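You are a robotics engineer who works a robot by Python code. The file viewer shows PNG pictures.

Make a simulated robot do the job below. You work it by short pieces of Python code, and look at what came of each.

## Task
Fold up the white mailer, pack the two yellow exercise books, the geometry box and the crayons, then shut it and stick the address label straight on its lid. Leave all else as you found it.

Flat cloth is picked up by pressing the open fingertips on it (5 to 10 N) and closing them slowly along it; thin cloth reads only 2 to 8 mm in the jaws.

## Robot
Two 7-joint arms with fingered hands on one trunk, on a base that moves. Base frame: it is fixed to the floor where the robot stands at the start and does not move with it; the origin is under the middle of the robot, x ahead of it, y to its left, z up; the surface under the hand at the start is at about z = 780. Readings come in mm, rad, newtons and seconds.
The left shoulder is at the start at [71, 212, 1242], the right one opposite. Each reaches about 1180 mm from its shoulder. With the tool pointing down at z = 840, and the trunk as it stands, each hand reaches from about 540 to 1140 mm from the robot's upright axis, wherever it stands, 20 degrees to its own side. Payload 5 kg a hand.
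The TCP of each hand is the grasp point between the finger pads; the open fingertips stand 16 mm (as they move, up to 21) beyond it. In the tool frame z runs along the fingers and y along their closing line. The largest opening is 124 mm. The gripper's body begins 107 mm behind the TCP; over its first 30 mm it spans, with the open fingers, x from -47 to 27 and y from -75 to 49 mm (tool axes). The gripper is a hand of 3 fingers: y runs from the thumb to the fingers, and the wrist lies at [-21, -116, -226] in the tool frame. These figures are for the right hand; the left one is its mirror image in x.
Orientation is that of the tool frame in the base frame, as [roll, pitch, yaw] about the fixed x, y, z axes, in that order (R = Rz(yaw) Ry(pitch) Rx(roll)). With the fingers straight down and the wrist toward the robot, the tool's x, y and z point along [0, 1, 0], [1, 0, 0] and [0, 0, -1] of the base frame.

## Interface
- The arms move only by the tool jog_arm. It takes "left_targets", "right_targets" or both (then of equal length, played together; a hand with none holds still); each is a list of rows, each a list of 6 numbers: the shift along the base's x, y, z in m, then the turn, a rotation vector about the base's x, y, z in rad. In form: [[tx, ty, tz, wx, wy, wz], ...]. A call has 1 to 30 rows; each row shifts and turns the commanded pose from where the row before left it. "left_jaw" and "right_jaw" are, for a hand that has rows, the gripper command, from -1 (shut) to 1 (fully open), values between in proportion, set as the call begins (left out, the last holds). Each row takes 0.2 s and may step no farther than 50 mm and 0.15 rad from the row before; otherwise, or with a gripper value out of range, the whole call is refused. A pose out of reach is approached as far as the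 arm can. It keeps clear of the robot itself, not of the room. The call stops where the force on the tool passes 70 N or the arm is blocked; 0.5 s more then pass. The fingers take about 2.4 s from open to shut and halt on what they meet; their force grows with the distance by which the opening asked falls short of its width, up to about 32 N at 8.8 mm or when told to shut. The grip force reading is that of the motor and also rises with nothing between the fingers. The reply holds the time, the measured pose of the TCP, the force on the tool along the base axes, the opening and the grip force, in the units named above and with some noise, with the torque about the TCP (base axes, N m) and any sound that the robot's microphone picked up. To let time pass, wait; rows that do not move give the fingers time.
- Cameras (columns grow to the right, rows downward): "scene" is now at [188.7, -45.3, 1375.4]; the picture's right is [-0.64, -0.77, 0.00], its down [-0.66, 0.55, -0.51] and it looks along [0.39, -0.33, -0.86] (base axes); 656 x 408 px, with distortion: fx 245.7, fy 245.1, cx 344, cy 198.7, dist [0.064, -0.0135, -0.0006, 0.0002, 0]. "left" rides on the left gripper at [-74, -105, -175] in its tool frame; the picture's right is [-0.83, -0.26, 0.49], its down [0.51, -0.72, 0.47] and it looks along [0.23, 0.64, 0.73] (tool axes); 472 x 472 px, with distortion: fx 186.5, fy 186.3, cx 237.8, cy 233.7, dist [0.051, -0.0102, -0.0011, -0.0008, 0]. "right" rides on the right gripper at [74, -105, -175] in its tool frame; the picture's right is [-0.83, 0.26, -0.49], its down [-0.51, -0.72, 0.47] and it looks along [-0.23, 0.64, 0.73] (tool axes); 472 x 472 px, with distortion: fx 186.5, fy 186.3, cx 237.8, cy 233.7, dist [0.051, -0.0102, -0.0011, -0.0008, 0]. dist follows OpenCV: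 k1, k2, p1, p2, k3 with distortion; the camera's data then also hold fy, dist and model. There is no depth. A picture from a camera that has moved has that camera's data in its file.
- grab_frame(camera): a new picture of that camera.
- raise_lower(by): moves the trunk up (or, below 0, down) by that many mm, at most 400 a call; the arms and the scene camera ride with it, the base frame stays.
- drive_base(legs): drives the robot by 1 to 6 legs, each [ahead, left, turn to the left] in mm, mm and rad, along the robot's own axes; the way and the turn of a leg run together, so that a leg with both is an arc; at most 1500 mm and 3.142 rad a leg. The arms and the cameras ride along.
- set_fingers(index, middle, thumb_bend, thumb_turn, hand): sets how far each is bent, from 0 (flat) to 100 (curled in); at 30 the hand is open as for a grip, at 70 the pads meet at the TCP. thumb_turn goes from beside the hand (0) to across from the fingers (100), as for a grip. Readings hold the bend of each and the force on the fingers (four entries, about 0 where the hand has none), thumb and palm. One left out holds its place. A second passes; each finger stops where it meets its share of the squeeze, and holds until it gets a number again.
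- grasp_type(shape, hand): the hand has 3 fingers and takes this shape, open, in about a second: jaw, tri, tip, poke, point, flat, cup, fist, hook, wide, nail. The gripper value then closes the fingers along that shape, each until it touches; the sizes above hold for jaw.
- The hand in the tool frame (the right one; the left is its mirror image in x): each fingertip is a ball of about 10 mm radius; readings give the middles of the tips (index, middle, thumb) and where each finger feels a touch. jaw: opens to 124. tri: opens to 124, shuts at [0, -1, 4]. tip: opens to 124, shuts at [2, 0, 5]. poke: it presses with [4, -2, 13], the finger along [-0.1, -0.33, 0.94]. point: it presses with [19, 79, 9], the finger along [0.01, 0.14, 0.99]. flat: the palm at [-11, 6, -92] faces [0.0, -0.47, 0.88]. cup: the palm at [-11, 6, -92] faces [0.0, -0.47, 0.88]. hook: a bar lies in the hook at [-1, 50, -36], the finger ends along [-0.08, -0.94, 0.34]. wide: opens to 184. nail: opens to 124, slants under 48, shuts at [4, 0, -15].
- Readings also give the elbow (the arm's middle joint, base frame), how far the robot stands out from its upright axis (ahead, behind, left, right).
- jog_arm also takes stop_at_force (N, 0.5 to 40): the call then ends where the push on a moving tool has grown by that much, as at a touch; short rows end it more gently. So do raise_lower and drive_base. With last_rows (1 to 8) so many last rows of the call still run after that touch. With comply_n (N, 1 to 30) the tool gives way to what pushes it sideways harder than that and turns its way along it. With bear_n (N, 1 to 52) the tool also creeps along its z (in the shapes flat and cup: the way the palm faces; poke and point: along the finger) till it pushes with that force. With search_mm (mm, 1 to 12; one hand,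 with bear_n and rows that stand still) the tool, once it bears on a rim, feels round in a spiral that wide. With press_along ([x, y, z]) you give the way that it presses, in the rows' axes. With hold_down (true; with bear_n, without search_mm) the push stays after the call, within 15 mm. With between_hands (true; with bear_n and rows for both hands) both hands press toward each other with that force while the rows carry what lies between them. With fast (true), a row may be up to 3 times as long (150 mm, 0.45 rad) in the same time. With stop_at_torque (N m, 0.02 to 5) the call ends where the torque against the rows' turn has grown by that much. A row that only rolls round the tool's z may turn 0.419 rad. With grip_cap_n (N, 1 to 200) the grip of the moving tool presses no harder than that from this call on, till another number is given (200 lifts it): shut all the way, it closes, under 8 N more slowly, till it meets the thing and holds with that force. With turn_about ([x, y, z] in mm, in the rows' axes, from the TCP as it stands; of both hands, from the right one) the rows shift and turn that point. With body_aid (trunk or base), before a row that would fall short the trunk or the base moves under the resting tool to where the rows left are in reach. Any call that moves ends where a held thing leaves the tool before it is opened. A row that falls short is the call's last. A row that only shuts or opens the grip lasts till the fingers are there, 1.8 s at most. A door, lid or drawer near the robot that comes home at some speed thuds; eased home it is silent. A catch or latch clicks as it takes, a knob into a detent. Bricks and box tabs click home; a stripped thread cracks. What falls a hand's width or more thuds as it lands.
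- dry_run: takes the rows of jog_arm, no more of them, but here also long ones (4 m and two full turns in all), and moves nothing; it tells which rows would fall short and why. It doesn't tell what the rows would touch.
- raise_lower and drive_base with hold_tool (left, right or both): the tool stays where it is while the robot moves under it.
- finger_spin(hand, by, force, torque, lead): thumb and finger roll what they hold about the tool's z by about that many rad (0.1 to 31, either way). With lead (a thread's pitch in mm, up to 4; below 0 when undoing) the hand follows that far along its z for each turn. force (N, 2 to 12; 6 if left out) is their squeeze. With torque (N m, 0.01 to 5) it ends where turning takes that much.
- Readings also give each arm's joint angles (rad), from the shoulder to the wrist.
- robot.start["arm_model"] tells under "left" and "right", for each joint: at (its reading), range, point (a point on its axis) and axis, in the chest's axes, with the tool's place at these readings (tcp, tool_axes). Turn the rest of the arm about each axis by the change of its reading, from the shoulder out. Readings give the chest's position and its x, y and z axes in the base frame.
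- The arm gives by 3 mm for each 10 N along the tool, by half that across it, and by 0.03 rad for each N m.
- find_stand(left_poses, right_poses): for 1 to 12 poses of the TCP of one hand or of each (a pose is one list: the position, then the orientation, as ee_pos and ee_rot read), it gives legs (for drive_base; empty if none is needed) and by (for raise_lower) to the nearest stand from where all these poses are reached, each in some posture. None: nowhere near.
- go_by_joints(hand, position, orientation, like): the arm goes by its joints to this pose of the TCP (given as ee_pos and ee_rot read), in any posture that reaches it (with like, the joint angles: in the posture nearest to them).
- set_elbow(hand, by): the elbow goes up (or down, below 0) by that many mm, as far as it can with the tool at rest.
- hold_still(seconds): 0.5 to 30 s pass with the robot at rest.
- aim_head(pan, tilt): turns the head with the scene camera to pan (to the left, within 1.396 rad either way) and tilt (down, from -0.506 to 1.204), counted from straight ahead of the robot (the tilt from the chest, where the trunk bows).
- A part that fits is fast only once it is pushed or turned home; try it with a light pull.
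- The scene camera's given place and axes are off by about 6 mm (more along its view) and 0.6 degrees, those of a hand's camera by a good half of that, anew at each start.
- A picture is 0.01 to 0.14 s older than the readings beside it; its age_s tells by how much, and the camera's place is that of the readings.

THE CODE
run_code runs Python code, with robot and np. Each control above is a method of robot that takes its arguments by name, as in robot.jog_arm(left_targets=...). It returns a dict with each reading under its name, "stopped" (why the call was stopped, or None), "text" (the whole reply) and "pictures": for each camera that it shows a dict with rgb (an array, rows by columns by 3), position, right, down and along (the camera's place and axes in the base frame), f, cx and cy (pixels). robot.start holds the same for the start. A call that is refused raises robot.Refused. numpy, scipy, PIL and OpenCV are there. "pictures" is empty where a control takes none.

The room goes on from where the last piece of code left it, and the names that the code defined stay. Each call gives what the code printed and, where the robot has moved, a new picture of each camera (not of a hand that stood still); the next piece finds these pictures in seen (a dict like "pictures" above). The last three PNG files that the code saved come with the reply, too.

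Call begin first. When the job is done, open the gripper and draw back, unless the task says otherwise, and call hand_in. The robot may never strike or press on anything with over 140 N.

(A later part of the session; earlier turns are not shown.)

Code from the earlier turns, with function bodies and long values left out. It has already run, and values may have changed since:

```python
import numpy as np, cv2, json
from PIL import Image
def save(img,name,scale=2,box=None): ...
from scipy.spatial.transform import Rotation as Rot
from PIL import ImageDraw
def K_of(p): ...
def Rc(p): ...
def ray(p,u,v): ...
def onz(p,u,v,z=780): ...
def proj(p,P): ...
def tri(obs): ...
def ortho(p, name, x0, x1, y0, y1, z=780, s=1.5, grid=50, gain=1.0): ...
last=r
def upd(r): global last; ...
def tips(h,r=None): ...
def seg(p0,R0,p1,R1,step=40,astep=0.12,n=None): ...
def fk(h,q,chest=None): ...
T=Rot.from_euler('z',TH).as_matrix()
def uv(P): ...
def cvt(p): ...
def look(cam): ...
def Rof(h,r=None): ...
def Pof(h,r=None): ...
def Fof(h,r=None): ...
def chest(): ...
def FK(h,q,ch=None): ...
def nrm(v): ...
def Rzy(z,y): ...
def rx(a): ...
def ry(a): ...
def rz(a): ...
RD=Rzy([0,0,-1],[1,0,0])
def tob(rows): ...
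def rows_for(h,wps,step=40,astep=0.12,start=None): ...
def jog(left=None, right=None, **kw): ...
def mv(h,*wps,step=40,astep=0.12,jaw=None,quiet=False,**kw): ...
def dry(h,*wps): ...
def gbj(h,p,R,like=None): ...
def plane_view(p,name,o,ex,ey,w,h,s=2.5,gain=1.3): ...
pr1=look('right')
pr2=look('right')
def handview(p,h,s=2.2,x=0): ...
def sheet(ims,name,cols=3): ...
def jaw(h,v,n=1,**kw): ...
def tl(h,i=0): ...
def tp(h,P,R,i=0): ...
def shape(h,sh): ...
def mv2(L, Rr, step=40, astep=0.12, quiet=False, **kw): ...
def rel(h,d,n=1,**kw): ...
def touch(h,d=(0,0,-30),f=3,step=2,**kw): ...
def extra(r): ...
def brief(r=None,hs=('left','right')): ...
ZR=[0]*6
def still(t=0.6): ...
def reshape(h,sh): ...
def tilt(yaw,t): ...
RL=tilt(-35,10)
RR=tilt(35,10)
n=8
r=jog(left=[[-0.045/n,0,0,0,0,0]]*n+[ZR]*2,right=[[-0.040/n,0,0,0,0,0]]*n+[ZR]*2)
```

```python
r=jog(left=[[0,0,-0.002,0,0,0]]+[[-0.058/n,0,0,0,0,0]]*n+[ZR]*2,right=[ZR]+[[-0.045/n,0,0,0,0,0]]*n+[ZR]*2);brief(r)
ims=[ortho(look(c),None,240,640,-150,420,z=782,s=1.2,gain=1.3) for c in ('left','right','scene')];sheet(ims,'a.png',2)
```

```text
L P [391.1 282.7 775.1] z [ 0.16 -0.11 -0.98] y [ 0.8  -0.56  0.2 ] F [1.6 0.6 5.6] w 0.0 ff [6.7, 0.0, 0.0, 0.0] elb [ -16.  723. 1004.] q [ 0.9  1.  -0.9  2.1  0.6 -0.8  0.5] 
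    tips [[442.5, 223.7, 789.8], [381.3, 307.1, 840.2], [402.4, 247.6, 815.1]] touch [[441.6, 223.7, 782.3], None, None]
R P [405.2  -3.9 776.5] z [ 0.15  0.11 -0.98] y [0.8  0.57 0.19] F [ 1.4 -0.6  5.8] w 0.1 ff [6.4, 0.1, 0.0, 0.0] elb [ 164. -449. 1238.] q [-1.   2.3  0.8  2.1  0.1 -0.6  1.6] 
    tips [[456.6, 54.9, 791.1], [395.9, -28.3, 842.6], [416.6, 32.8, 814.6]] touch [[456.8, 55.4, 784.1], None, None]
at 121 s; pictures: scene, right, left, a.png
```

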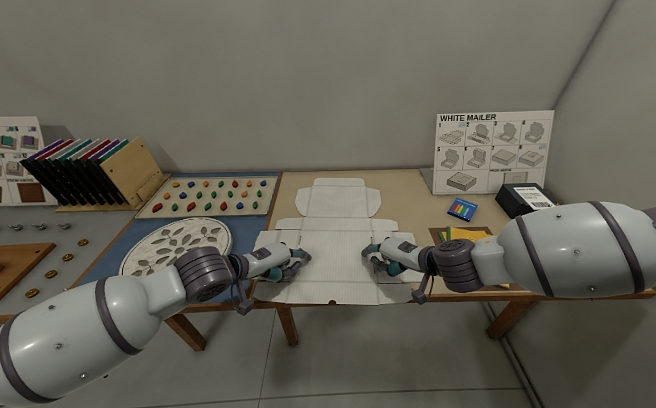

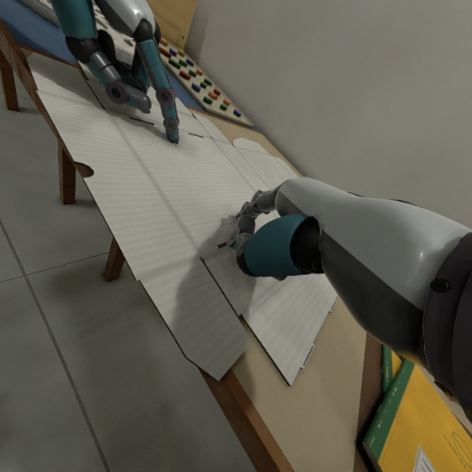

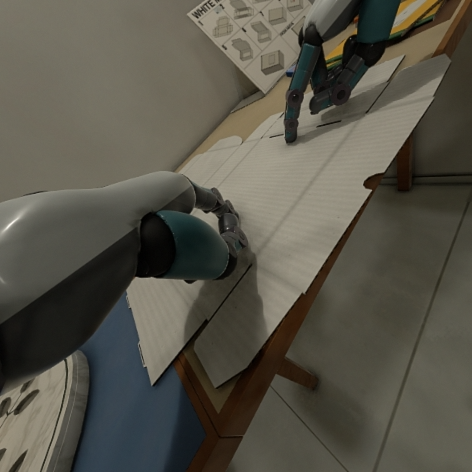

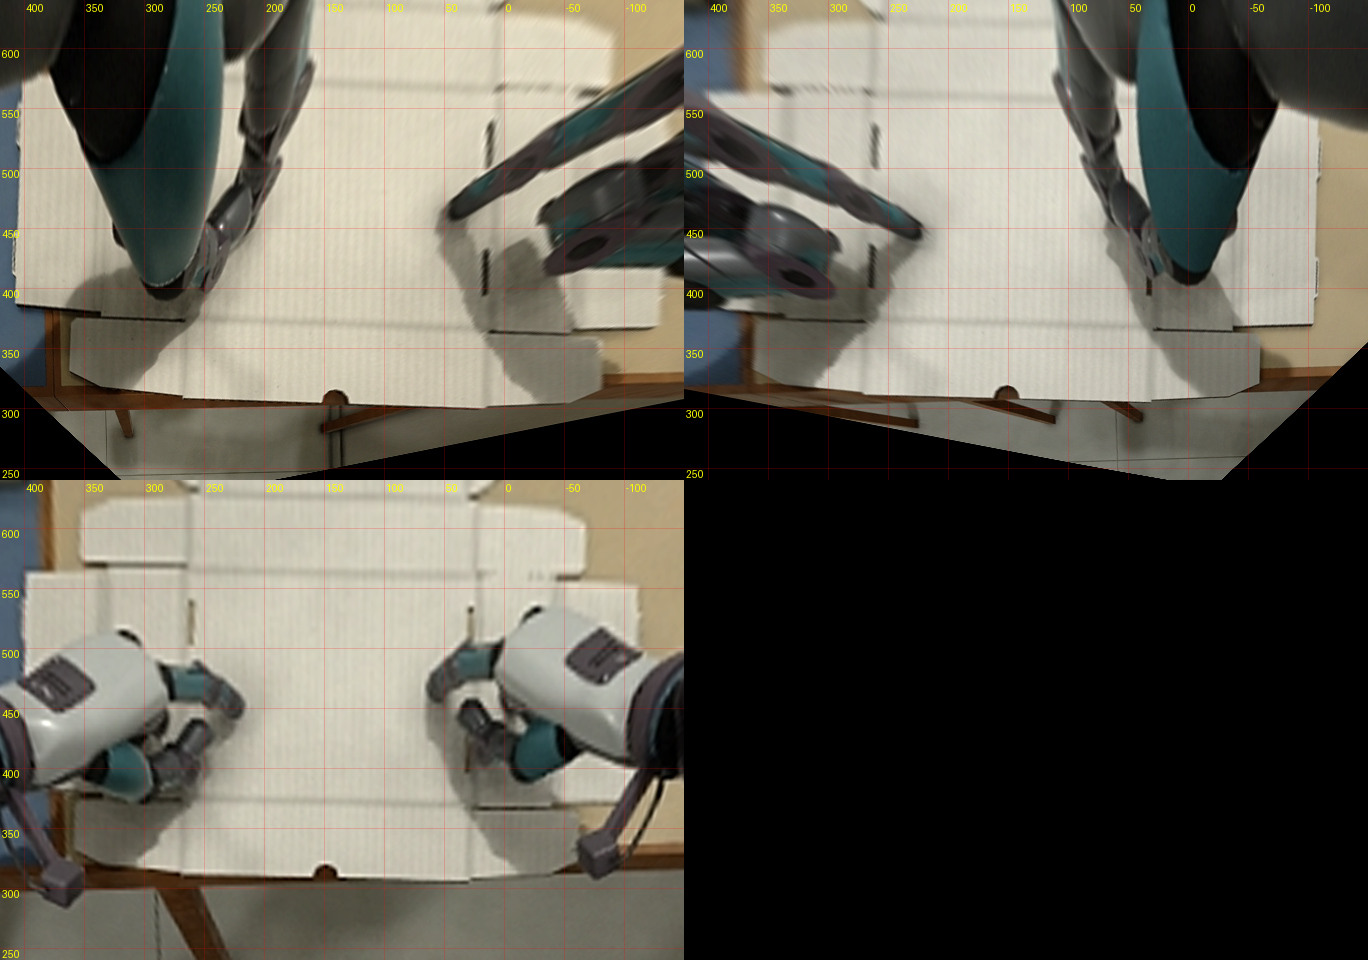

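```python
jog(left=[[0,0,0.02,0,0,0]],right=[[0,0,0.02,0,0,0]])
mv2([tp('left',[530,225,806],RL),tp('left',[530,225,792],RL)],[tp('right',[530,55,806],RR),tp('right',[530,55,792],RR)],quiet=True)
r=jog(left=[[0,0,-0.005,0,0,0]]*2+[ZR]*3,right=[[0,0,-0.005,0,0,0]]*2+[ZR]*3);brief(r)
n=14
r=jog(left=[[-0.044/n,0,0,0,0,0]]*n+[ZR]*3,right=[[-0.036/n,0,0,0,0,0]]*n+[ZR]*3);brief(r)
ims=[ortho(look(c),None,240,640,-150,420,z=782,s=1.2,gain=1.3) for c in ('right','scene')];sheet(ims,'a.png',2)
```

```text
L P [478.  283.2 772.7] z [ 0.16 -0.12 -0.98] y [ 0.8  -0.56  0.2 ] F [-1.   2.4  9. ] w 119.0 ff [9.0, 0.1, 0.1, 0.1] elb [ 40. 692. 993.] q [ 1.1  0.9 -0.9  1.9  0.8 -0.7  0.3] 
    tips [[531.3, 223.2, 790.0], [467.8, 308.0, 839.8], [489.0, 248.2, 812.9]] touch [[530.7, 223.2, 782.3], None, None]
R P [478.9  -4.4 774.5] z [ 0.16  0.11 -0.98] y [0.8  0.56 0.2 ] F [-1.8 -1.8  8. ] w 0.0 ff [8.1, 0.1, 0.0, 0.0] elb [ 192. -420. 1242.] q [-1.   2.3  0.9  1.9  0.2 -0.4  1.6] 
    tips [[532.4, 55.0, 790.0], [468.7, -29.1, 840.3], [490.1, 31.9, 813.0]] touch [[531.9, 55.5, 783.5], None, None]
L P [435.6 282.4 773.5] z [ 0.16 -0.12 -0.98] y [ 0.81 -0.55  0.21] F [ 4.2  0.1 10.7] w 119.0 ff [10.5, 0.0, 0.0, 0.0] elb [ 13. 709. 996.] q [ 1.   1.  -0.9  2.   0.7 -0.7  0.4] 
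    tips [[486.5, 223.6, 789.4], [425.3, 307.4, 840.5], [446.9, 247.7, 813.9]] touch [[486.7, 223.8, 783.6], None, None]
R P [443.2  -4.4 774.4] z [ 0.16  0.12 -0.98] y [0.81 0.56 0.2 ] F [3.  0.8 9. ] w 0.0 ff [9.5, 0.0, 0.1, 0.0] elb [ 177. -435. 1233.] q [-1.   2.3  0.9  2.   0.1 -0.5  1.6] 
    tips [[494.5, 53.8, 789.6], [432.9, -29.1, 840.2], [454.6, 31.9, 812.9]] touch [[494.8, 54.1, 782.5], None, None]
at 129 s; pictures: scene, right, left, a.png
```

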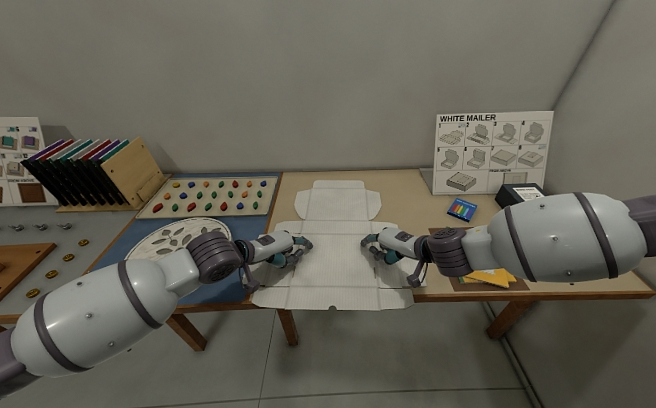

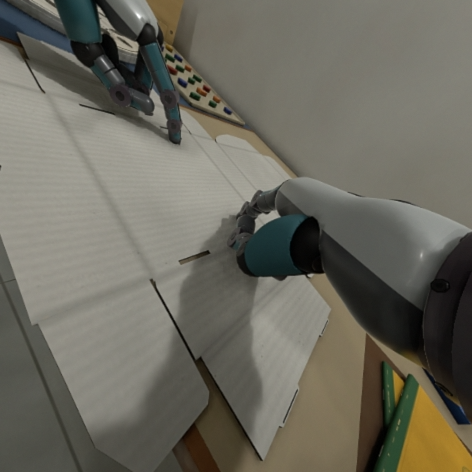

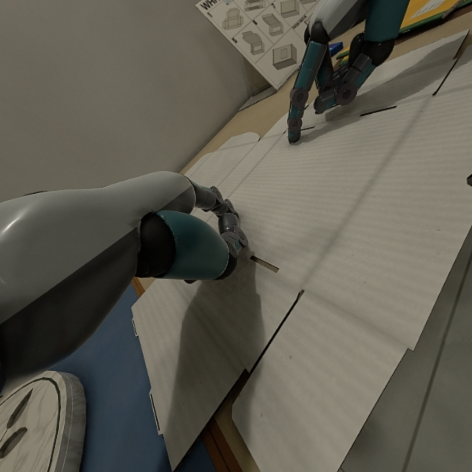

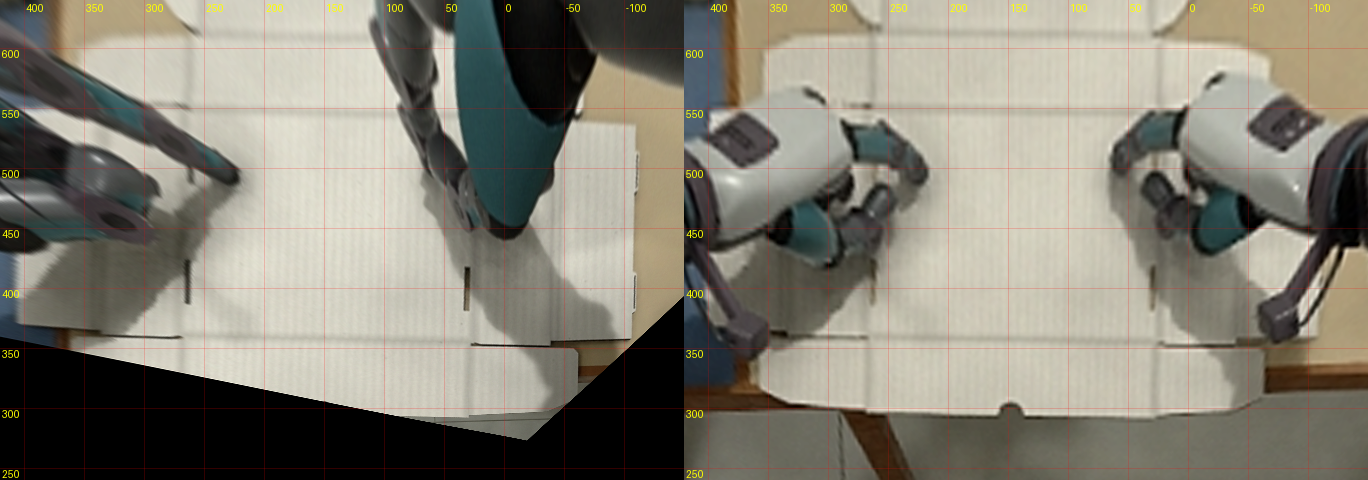

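```python
jog(left=[[0,0,0.03,0,0,0]]*2,right=[[0,0,0.03,0,0,0]])
still(0.5)
RRh=tilt(88,5)
RLf=tilt(-35,45)
dry('right',tp('right',[430,110,815],RRh))
dry('left',tp('left',[380,260,900],tilt(-35,25)),tp('left',[260,190,850],RLf),tp('left',[260,130,765],RLf),tp('left',[303,110,765],RLf),tp('left',[380,110,825],RLf))
```

```text
every row is in reach
every row is in reach
at 132 s; pictures: scene, right, left
```

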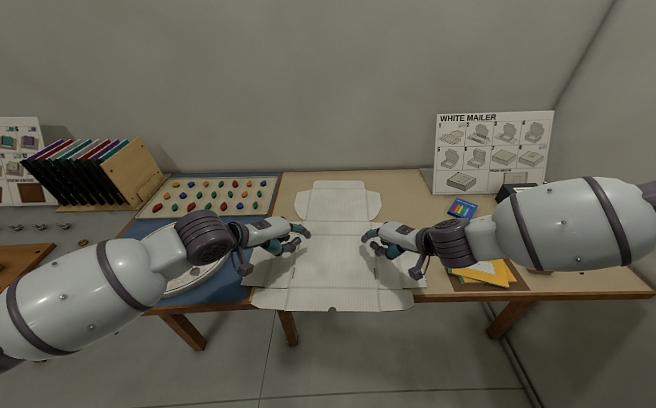

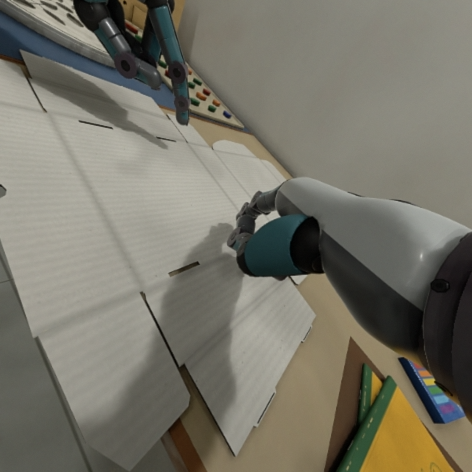

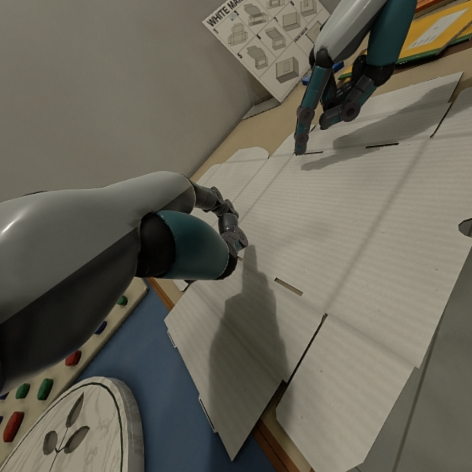

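```python
def hold(h,f=10,d=(0,0,-1),n=3):
    r=jog(**{h:[ZR]*n},bear_n=f,hold_down=True,press_along=[float(x) for x in T@nrm(d)]);brief(r,(h,));return r
mv('left',tp('left',[380,280,900],tilt(-35,25)),tp('left',[250,200,860],RLf),quiet=True)
mv('right',tp('right',[432,110,820],RRh),tp('right',[432,110,795],RRh),quiet=True)
hold('right',10)
mv('left',tp('left',[255,140,764],RLf),tp('left',[285,110,764],RLf))
```

```text
R P [447.7  33.7 781.6] z [ 0.   0.1 -1. ] y [0.03 0.99 0.1 ] F [ 0.1 -1.   4. ] w 0.0 ff [7.2, 0.0, 0.1, 0.0] elb [ 244. -342. 1298.] q [-0.9  2.5  0.7  1.7 -0.2  0.4  1.5] 
    tips [[430.8, 111.6, 790.3], [461.8, 17.6, 849.4], [425.3, 68.1, 816.8]] touch [[431.0, 112.5, 782.6], None, None]
  * right_still pressing with : 10
L P [249.9 156.9 710.2] z [ 0.58 -0.4  -0.71] y [ 0.58 -0.41  0.7 ] F [ 0.5  0.1 -0.8] w 0.0 ff [0.0, 0.0, 0.0, 0.0] elb [-272.  592.  854.] q [ 0.1  0.6 -0.5  2.1 -0.6 -0.1  0.9] 
    tips [[285.0, 109.5, 764.0], [212.7, 200.4, 754.2], [239.2, 137.1, 759.7]] 
  * right_still pressing with : 10
at 139 s; pictures: scene, right, left
```

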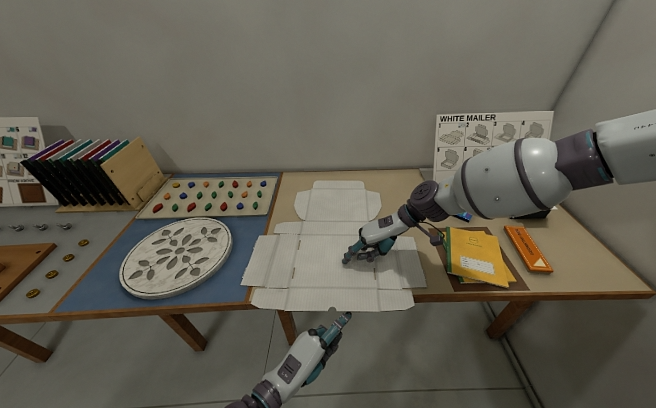

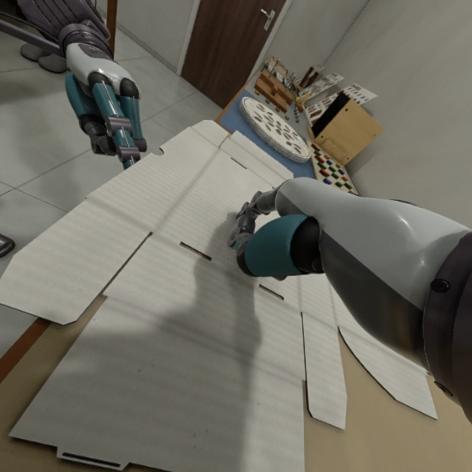

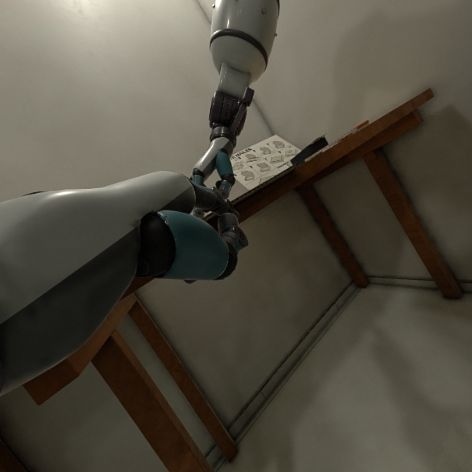

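```python
touch('left',(19,0,0),f=3)
def arcF(th,rho,C=(356,781),v=110,off=10.5):
    t=np.radians(th);return [C[0]-rho*np.cos(t)-off*np.sin(t),v,C[1]+rho*np.sin(t)-off*np.cos(t)]
def path(h,pts,R,i=0,pad=3,step=8,quiet=False,**kw):
    rows=rows_for(h,[tp(h,p,R if not isinstance(R,list) else R[k],i) for k,p in enumerate(pts)],step=step,astep=0.08)
    r=jog(**{h:rows+[ZR]*pad},**kw)
    if not quiet or r['stopped']: brief(r,(h,))
    return r
path('left',[arcF(0,52),arcF(10,52),arcF(20,52),arcF(30,50)],RLf)
path('left',[arcF(40,48),arcF(50,48),arcF(60,48)],RLf)
brief(hs=('right',))
```

```text
STOPPED: stopped in row 6 (left hand): the force on the tool changed by as much as was asked; the commanded pose now li
L P [256.7 155.6 709.5] z [ 0.58 -0.4  -0.71] y [ 0.58 -0.41  0.7 ] F [-0.5  0.1  0. ] w 0.0 ff [0.3, 0.0, 0.0, 0.0] elb [-263.  592.  852.] q [ 0.1  0.6 -0.5  2.1 -0.6 -0.1  0.9] 
    tips [[291.6, 108.0, 763.3], [219.4, 199.0, 753.5], [245.8, 135.6, 758.9]] touch [[287.8, 118.2, 779.9], None, None]
  * right_still pressing with : 10
L P [273.8 157.2 743.5] z [ 0.58 -0.4  -0.71] y [ 0.58 -0.41  0.71] F [-1.1  0.4 -5. ] w 0.0 ff [4.5, 0.1, 0.0, 0.0] elb [-238.  613.  861.] q [ 0.2  0.7 -0.6  2.2 -0.6 -0.2  0.9] 
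    tips [[308.7, 109.9, 797.5], [236.1, 200.6, 787.2], [262.7, 137.4, 792.9]] touch [[299.7, 119.0, 819.6], None, None]
  * right_still pressing with : 10
L P [285.9 159.4 761.7] z [ 0.58 -0.4  -0.71] y [ 0.58 -0.41  0.71] F [-4.3 -1.1 -5.4] w 118.8 ff [7.2, 0.0, 0.0, 0.0] elb [-209.  627.  868.] q [ 0.2  0.7 -0.6  2.2 -0.5 -0.3  0.9] 
    tips [[318.6, 112.6, 815.5], [248.5, 203.0, 805.6], [274.8, 139.5, 811.1]] touch [[331.1, 109.9, 817.4], None, None]
  * right_still pressing with : 10
R P [448.9  36.  786.6] z [-0.    0.11 -0.99] y [0.04 0.99 0.11] F [ 2.6  0.8 10.8] w 118.8 ff [11.0, 0.0, 0.0, 0.0] elb [ 245. -346. 1297.] q [-0.9  2.5  0.7  1.7 -0.2  0.4  1.5] 
    tips [[433.1, 113.8, 795.3], [463.0, 18.7, 854.1], [426.9, 70.0, 822.4]] touch [[432.2, 115.1, 788.5], None, None]
  * right_still pressing with : 10
at 145 s; pictures: scene, right, left
```

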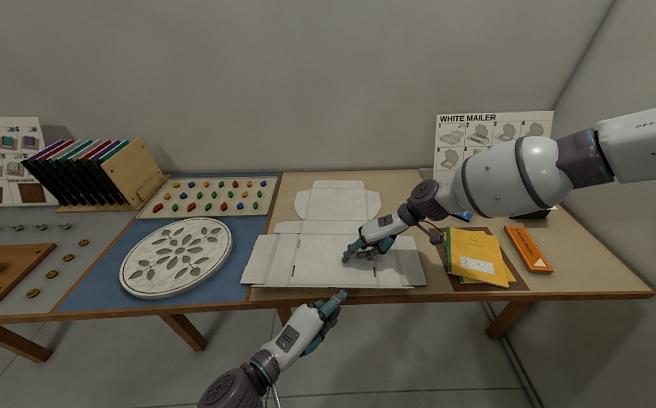

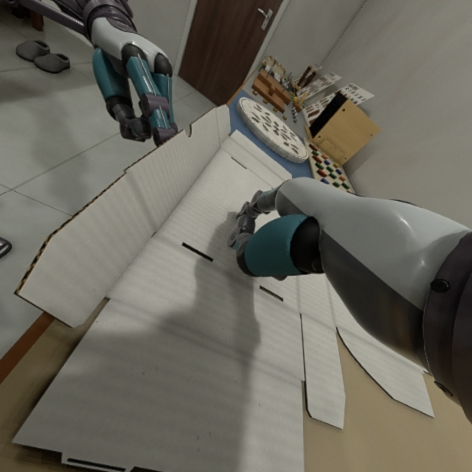

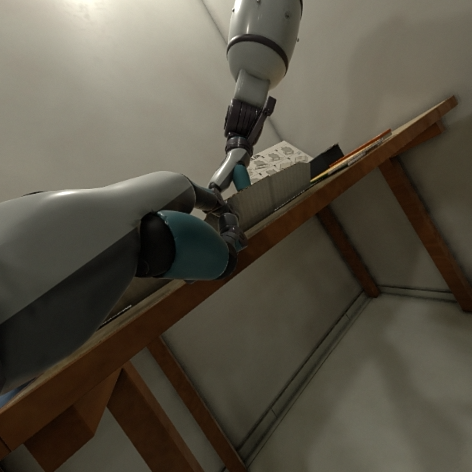

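```python
hold('right',18,n=5)
path('left',[arcF(70,48),arcF(80,48)],RLf)
path('left',[arcF(90,48),arcF(100,48)],RLf)
brief(hs=('right',))
pA=look('right')
path('left',[arcF(85,48),arcF(70,48),arcF(55,48),arcF(40,48),[290,110,810]],RLf)
pB=look('right')
sheet([Image.fromarray(pA['rgb']).resize((708,708)),Image.fromarray(pB['rgb']).resize((708,708))],'a.png')
```

```text
R P [448.2  35.8 779.7] z [-0.    0.12 -0.99] y [0.04 0.99 0.12] F [ 3.   0.3 13.1] w 0.1 ff [12.3, 0.1, 0.0, 0.0] elb [ 247. -347. 1292.] q [-0.9  2.5  0.7  1.7 -0.2  0.4  1.5] 
    tips [[432.6, 113.6, 788.5], [462.3, 18.4, 847.1], [426.3, 69.8, 815.6]] touch [[432.5, 114.4, 782.3], None, None]
  * right_still pressing with : 18
L P [303.5 154.5 775.5] z [ 0.58 -0.41 -0.7 ] y [ 0.57 -0.4   0.71] F [-3.5  0.2 -1.3] w 0.3 ff [4.3, 0.0, 0.1, 0.0] elb [-188.  629.  868.] q [ 0.3  0.7 -0.6  2.2 -0.5 -0.3  0.9] 
    tips [[337.5, 106.8, 833.2], [265.8, 198.4, 818.7], [292.0, 135.1, 825.0]] touch [[348.5, 104.5, 834.6], None, None]
  * right_still pressing with : 18
L P [319.3 157.8 774.9] z [ 0.58 -0.41 -0.7 ] y [ 0.58 -0.4   0.71] F [-4.  -1.7  2.4] w 119.2 ff [4.7, 0.1, 0.0, 0.0] elb [-175.  632.  866.] q [ 0.3  0.7 -0.6  2.2 -0.5 -0.3  0.9] 
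    tips [[354.6, 111.3, 828.8], [281.6, 201.7, 818.1], [308.0, 138.4, 824.4]] touch [[365.6, 110.1, 830.0], None, None]
  * right_still pressing with : 18
R P [449.2  37.6 778.6] z [-0.    0.13 -0.99] y [0.04 0.99 0.13] F [ 2.9 -0.7 16.8] w 118.9 ff [16.9, 0.1, 0.1, 0.0] elb [ 244. -348. 1284.] q [-0.9  2.5  0.7  1.7 -0.2  0.4  1.5] 
    tips [[433.7, 114.7, 788.5], [463.4, 19.4, 845.8], [427.3, 71.1, 814.9]] touch [[432.0, 116.9, 783.1], None, None]
  * right_still pressing with : 18
L P [255.6 156.4 753.3] z [ 0.57 -0.4  -0.71] y [ 0.59 -0.4   0.7 ] F [ 0.3 -0.   0.4] w 0.0 ff [0.0, 0.1, 0.0, 0.0] elb [-244.  618.  871.] q [ 0.2  0.7 -0.6  2.2 -0.6 -0.2  1. ] 
    tips [[291.4, 111.0, 807.7], [218.3, 199.7, 797.5], [245.4, 136.6, 802.9]] 
  * right_still pressing with : 18
at 153 s; pictures: scene, right, left, a.png
```

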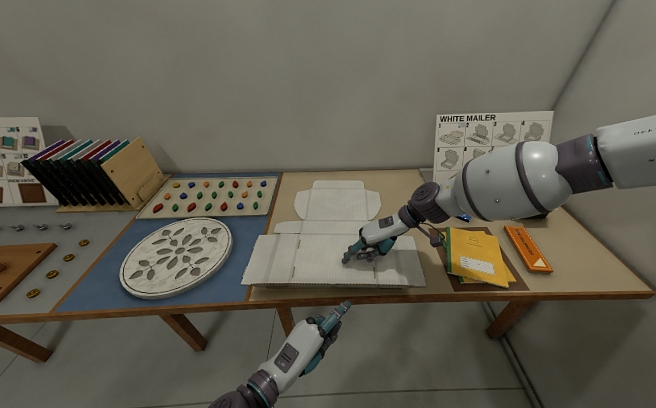

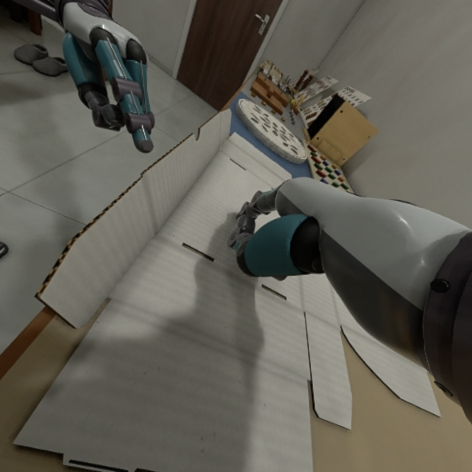

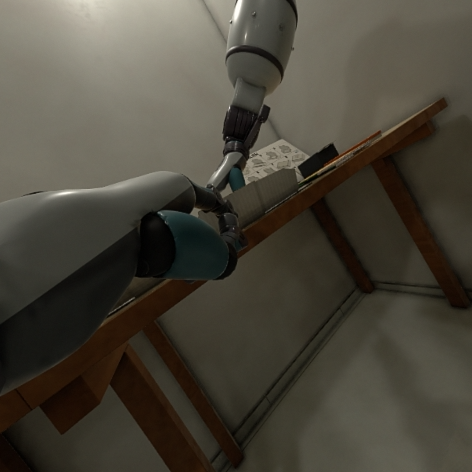

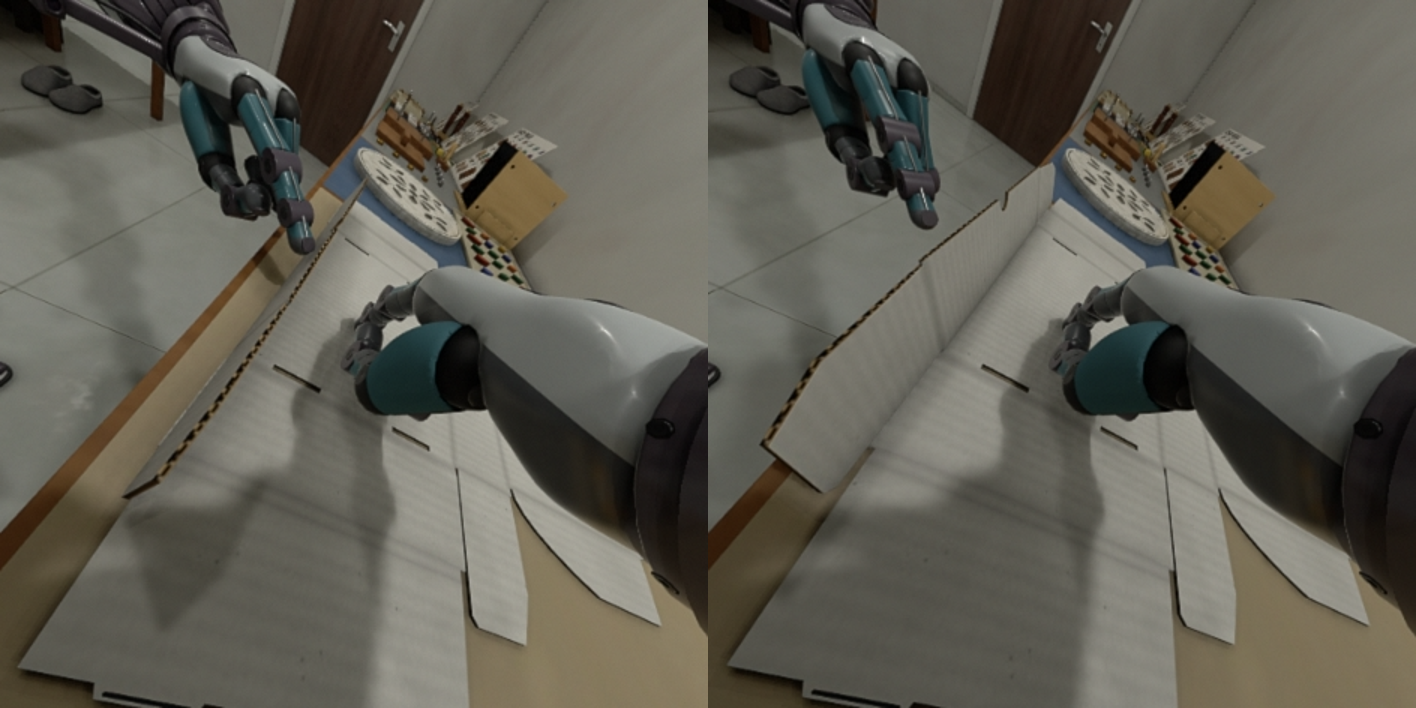

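```python
def Hm(R=np.eye(3),t=(0,0,0)):
    M=np.eye(4);M[:3,:3]=R;M[:3,3]=t;return M
def hinge(p,ax,a):
    R=Rot.from_rotvec(nrm(ax)*np.radians(a)).as_matrix();p=np.array(p,float);return Hm(R,p-R@p)
DM=dict(A=95,B=120,H=61.5,E=117.5,EL=91,S=64,S2=6,FL=60,LB=112,LD=185,WG=55,TK=56)
def panels(st):
    g=lambda k:st.get(k,0.0);d=DM;A,B,H,E,EL,S,S2,FL,LB,LD,WG,TK=[d[k] for k in 'A B H E EL S S2 FL LB LD WG TK'.split()]
    M0=Hm(rz(g('yaw'))@ry(g('pitch'))@rx(g('roll')),(st['u'],st['v'],st.get('z',782)));P={}
    P['base']=(M0,[(-A,-B),(A,-B),(A,B),(-A,B)])
    for sb,nb in((1,'l'),(-1,'r')):
        for sa,na in((-1,'f'),(1,'b')):
            P['slot'+na+nb]=(M0,[(sa*32,sb*113.5),(sa*68,sb*113.5),(sa*68,sb*118),(sa*32,sb*118)])
    Mw={}
    for sa,na in((-1,'f'),(1,'b')):
        M=M0@hinge((sa*A,0,0),(0,-sa,0),g(na));Mw[na]=M
        P[na]=(M,[(sa*A,-E),(sa*(A+H),-E),(sa*(A+H),E),(sa*A,E)])
        for sb,nb in((1,'l'),(-1,'r')):
            Me=M@hinge((0,sb*E,0),(sb,0,0),g('e'+na+nb))
            P['e'+na+nb]=(Me,[(sa*(A+x),sb*(E+y)) for x,y in[(2,0),(60,0),(55,66),(44,EL),(6,EL),(2,EL-4)]])
    for sb,nb in((1,'l'),(-1,'r')):
        M=M0@hinge((0,sb*B,0),(sb,0,0),g('s'+nb))
        P['s'+nb]=(M,[(-A,sb*B),(A,sb*B),(A,sb*(B+S)),(-A,sb*(B+S))])
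        M=M@hinge((0,sb*(B+S),0),(sb,0,0),g('r'+nb)/2)@hinge((0,sb*(B+S+S2),0),(sb,0,0),g('r'+nb)/2)
        y0=B+S+S2;y1=y0+FL
        P['r'+nb]=(M,[(x,sb*y) for x,y in[(-92,y0),(92,y0),(89,y1),(67,y1),(66,y1+3),(34,y1+3),(33,y1),(-33,y1),(-34,y1+3),(-66,y1+3),(-67,y1),(-89,y1)]])
    Ml=Mw['b']@hinge((A+H,0,0),(0,-1,0),g('lid'));x0=A+H;x1=x0+LD
    P['lid']=(Ml,[(x0,-LB),(x1,-LB),(x1,LB),(x0,LB)])
    for sb,nb in((1,'l'),(-1,'r')):
        M=Ml@hinge((0,sb*LB,0),(sb,0,0),g('w'+nb))
        P['w'+nb]=(M,[(x0+x,sb*(LB+y)) for x,y in[(3,0),(5,10),(14,22),(35,37),(80,WG),(160,WG),(179,3),(179,0)]])
    M=Ml@hinge((x1,0,0),(0,-1,0),g('t'))
    P['t']=(M,[(x1+x,y) for x,y in[(0,-107),(40,-106),(51,-100),(TK,-88),(TK,88),(51,100),(40,106),(0,107)]])
    return {k:(M@np.c_[np.array(v,float),np.zeros(len(v)),np.ones(len(v))].T).T[:,:3] for k,(M,v) in P.items()},{k:M for k,(M,v) in P.items()}
def overlay(p,st,scale=2,box=None,gain=1.3,only=None,pts=None,alpha=170):
    im=Image.fromarray(np.clip(np.array(p['rgb'])*float(gain),0,255).astype(np.uint8))
    if box is None: box=(0,0,im.width,im.height)
    im=im.crop(box);im=im.resize((int(im.width*scale),int(im.height*scale)),Image.BICUBIC);d=ImageDraw.Draw(im,'RGBA')
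    f=lambda q:(q+0.5-np.array(box[:2]))*scale-0.5
    if st:
      for k,V_ in panels(st)[0].items():
        if only and k not in only: continue
        for i in range(len(V_)):
            q=f(proj(p,np.linspace(V_[i],V_[(i+1)%len(V_)],8)))
            for a,b in zip(q[:-1],q[1:]):
                if np.isfinite(a).all() and np.isfinite(b).all(): d.line([tuple(a),tuple(b)],fill=(255,0,0,alpha))
    if pts is not None:
        for q in f(proj(p,pts)):
            if np.isfinite(q).all(): d.ellipse([q[0]-3,q[1]-3,q[0]+3,q[1]+3],outline=(0,255,0,255))
    return im
def ortho_ov(p,st,x0,x1,y0,y1,z=782,s=2,gain=1.3,grid=0):
    im=ortho(p,None,x0,x1,y0,y1,z=z,s=s,gain=gain,grid=grid);d=ImageDraw.Draw(im,'RGBA')
    for k,V_ in panels(st)[0].items():
        q=[((y1-v[1])*s,(x1-v[0])*s) for v in V_];d.line(q+q[:1],fill=(255,0,0,150))
    return im
st0=dict(u=509.5,v=142.5,yaw=-2.1)
ortho_ov(pr2,st0,330,930,-140,380,s=2.2).save('a.png')
ortho_ov(pr1,st0,380,930,-140,200,s=2.4).save('b.png')
```

```text
at 153 s; pictures: a.png, b.png
```

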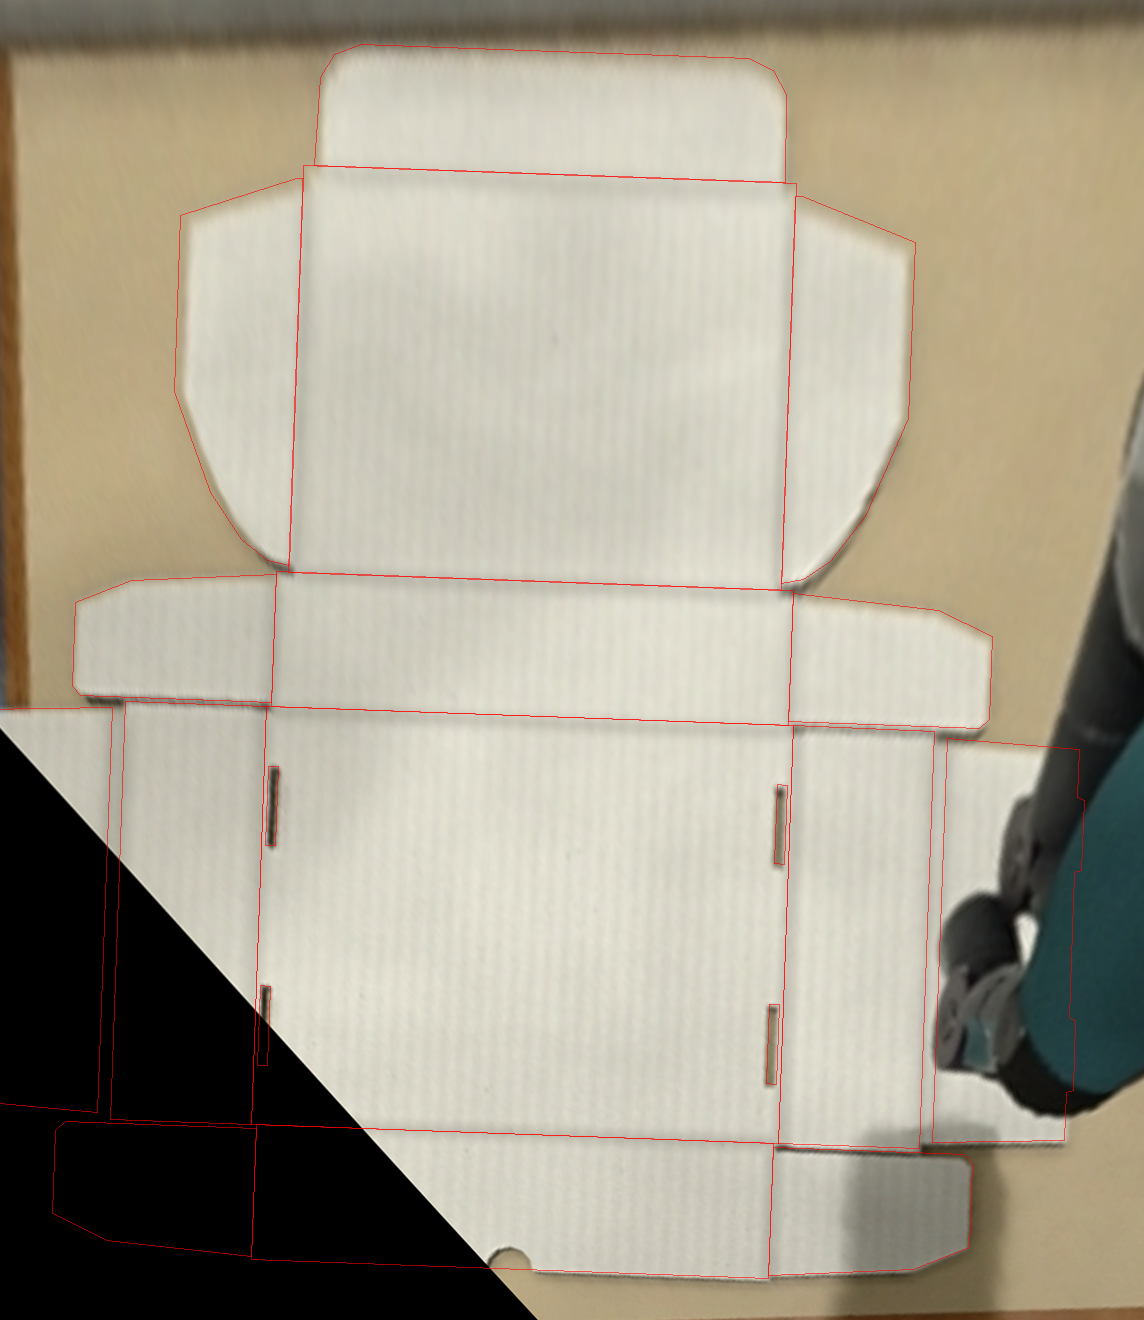

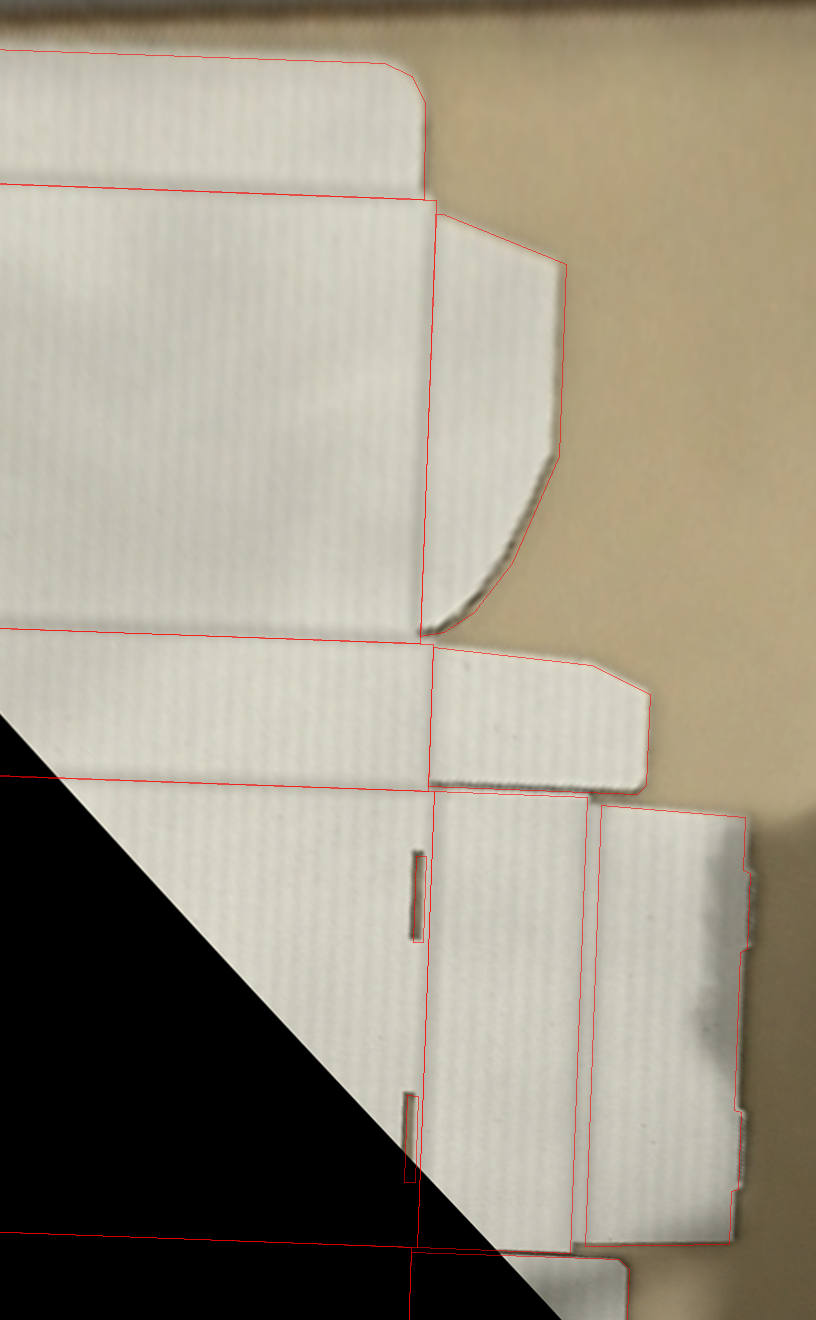

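```python
from scipy.optimize import least_squares
DM['WG']=53
def wpt(st,pan,a,b,h=0):
    return (panels(st)[1][pan]@np.array([a,b,h,1.]))[:3]
def fit(st,free,obs,verbose=True):
    def f(x):
        s2=dict(st);s2.update(zip(free,x));Ms=panels(s2)[1];e=[]
        for p,u,v,pan,a,b in obs:
            e+=list(proj(p,(Ms[pan]@np.array([a,b,0,1.]))[:3])[0]-[u,v])
        return np.nan_to_num(np.array(e),nan=100)
    o=least_squares(f,[st.get(k,782.0 if k=='z' else 0.0) for k in free],diff_step=None,loss='soft_l1');s2=dict(st);s2.update(zip(free,[round(float(x),1) for x in o.x]))
    if verbose: print({k:s2[k] for k in free},'res',f(o.x).round(1))
    return s2
st=dict(u=451.5,v=146,yaw=-1.5,f=65)
obsB=[(pB,(982-708)/1.5,367/1.5,'base',-68,-116),(pB,(1028-708)/1.5,390/1.5,'base',-32,-116),(pB,(1101-708)/1.5,429/1.5,'base',32,-116),(pB,(1137-708)/1.5,448/1.5,'base',68,-116),(pB,(1053-708)/1.5,238/1.5,'base',-68,116),(pB,(1076-708)/1.5,254/1.5,'base',-32,116),(pB,(921-708)/1.5,262/1.5,'f',-156.5,-117.5),(pB,(763-708)/1.5,444/1.5,'efr',-139,-208.5)]
st=fit(st,['u','v','yaw','f'],obsB)
sheet([overlay(pB,st,1.5),overlay(pA,dict(st,f=100),1.5)],'a.png')
```

```text
{'u': 449.7, 'v': 147.0, 'yaw': -1.1, 'f': 66.4} res [-0.  -0.3  0.2  0.4  0.1 -0.3  0.6 -0.  -0.2 -0.1  0.1  0.1  0.4 -2.2 -0.2  0.3]
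at 153 s; pictures: a.png
```

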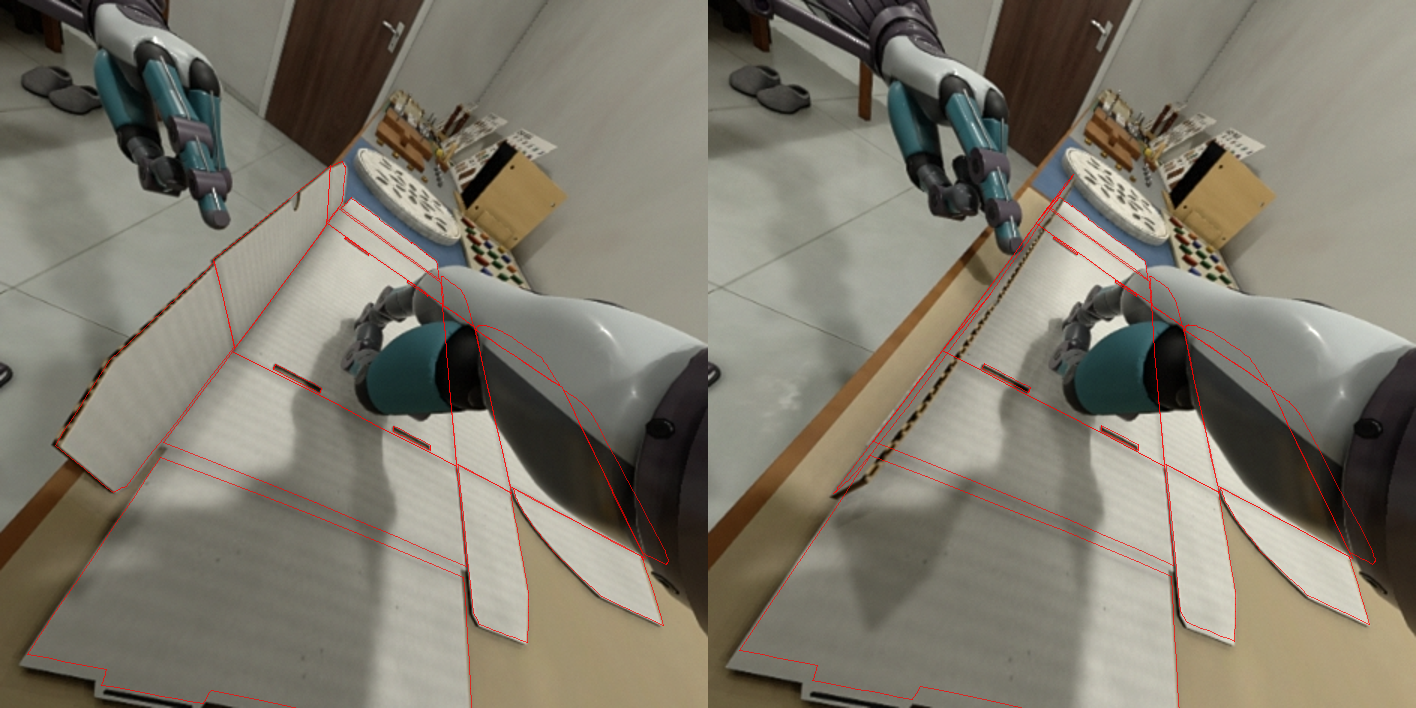

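```python
path('left',[arcF(t,48) for t in (55,70,85,100,112,120,126)],RLf)
pA=look('right');brief(hs=('right',))
path('left',[arcF(t,48) for t in (110,95,80,65,50)],RLf,quiet=True)
pB=look('right')
sheet([overlay(pA,dict(st,f=130),1.5,only=['f','efr','efl','base']),overlay(pB,dict(st,f=90),1.5,only=['f','efr','efl','base'])],'a.png')
```

```text
L P [338.5 155.3 772.6] z [ 0.58 -0.41 -0.7 ] y [ 0.57 -0.41  0.71] F [-5.3 -1.8  0.1] w 0.0 ff [6.1, 0.1, 0.0, 0.1] elb [-151.  632.  866.] q [ 0.4  0.7 -0.7  2.1 -0.4 -0.3  0.9] 
    tips [[372.5, 107.5, 828.3], [301.2, 199.4, 816.0], [326.8, 135.7, 822.0]] touch [[383.1, 104.0, 829.0], None, None]
  * right_still pressing with : 18
R P [449.   37.6 778.1] z [ 0.    0.13 -0.99] y [0.04 0.99 0.13] F [ 2.1  0.5 17.6] w 118.9 ff [17.7, 0.0, 0.0, 0.0] elb [ 243. -350. 1285.] q [-0.9  2.5  0.7  1.7 -0.2  0.4  1.5] 
    tips [[433.2, 115.8, 789.2], [463.0, 19.2, 845.3], [427.0, 71.0, 814.5]] touch [[431.0, 117.3, 782.0], None, None]
  * right_still pressing with : 18
at 161 s; pictures: scene, right, left, a.png
```

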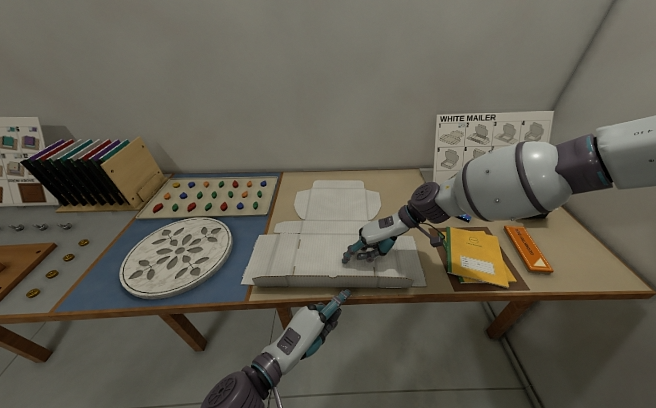

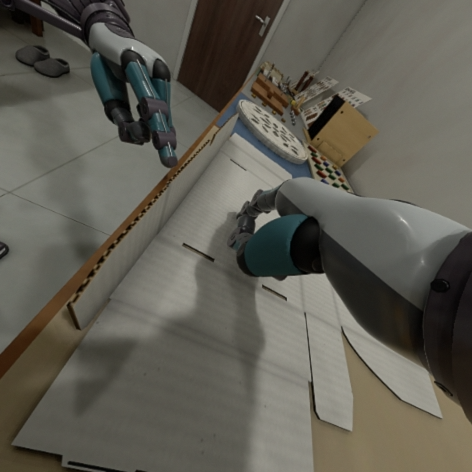

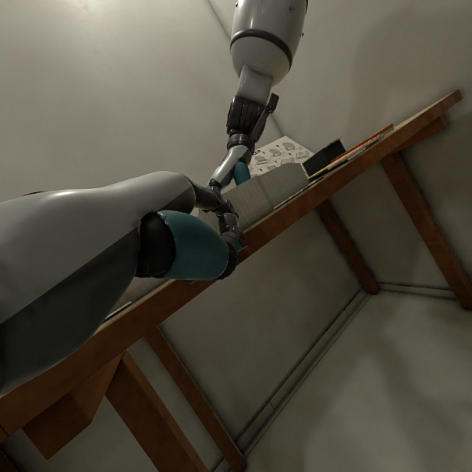

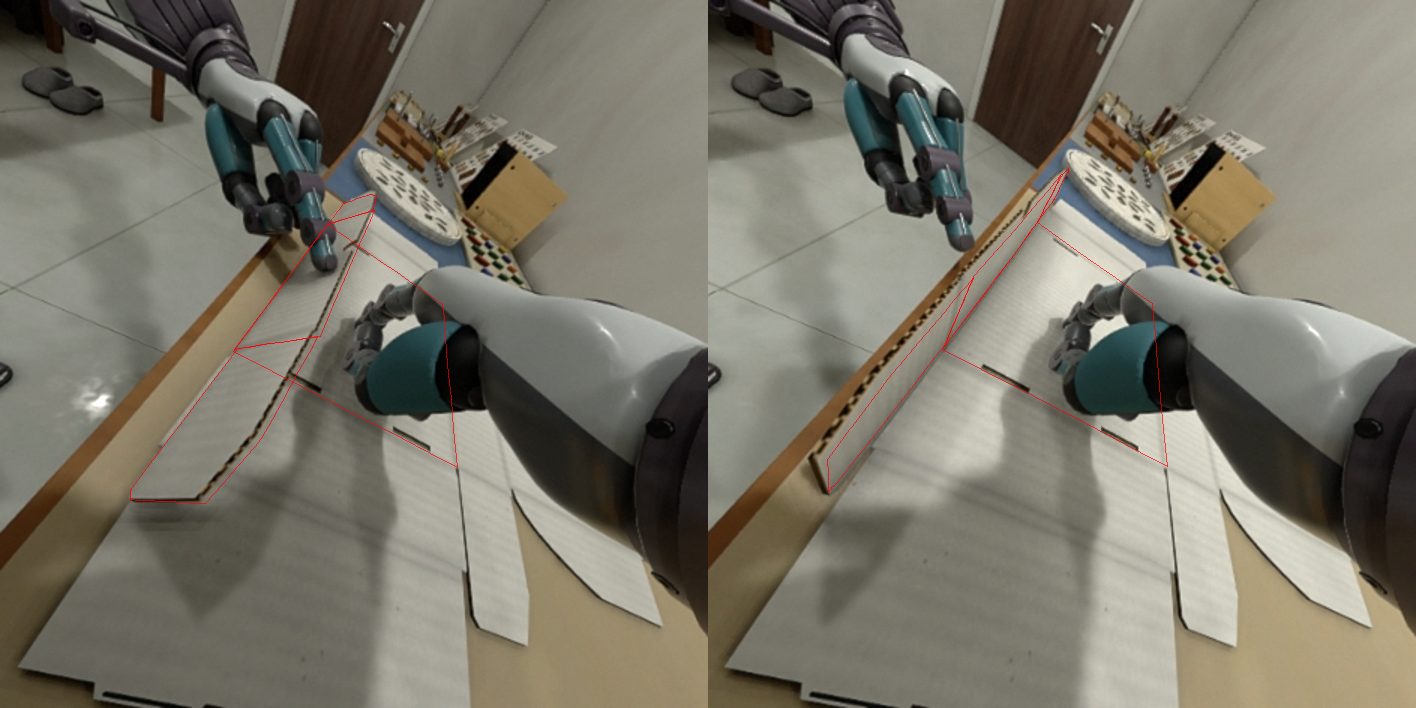

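```python
path('left',[arcF(t,48) for t in (70,85,100,112,122,130,134)],RLf)
pA=look('right')
path('left',[arcF(t,48) for t in (120,105,90,75,60,50)],RLf,quiet=True)
pB=look('right')
sheet([overlay(pA,dict(st,f=135),1.5,only=['f','efr','efl','base']),overlay(pB,dict(st,f=91),1.5,only=['f','efr','efl','base'])],'a.png')
```

```text
L P [346.4 156.8 770.5] z [ 0.58 -0.41 -0.7 ] y [ 0.57 -0.41  0.71] F [-4.3  0.2  1.5] w 0.0 ff [4.3, 0.0, 0.0, 0.1] elb [-147.  630.  867.] q [ 0.4  0.7 -0.7  2.1 -0.4 -0.3  1. ] 
    tips [[380.2, 109.3, 828.1], [309.0, 201.0, 813.8], [334.8, 137.4, 820.0]] touch [[391.0, 106.9, 826.0], None, None]
  * right_still pressing with : 18
at 167 s; pictures: scene, right, left, a.png
```

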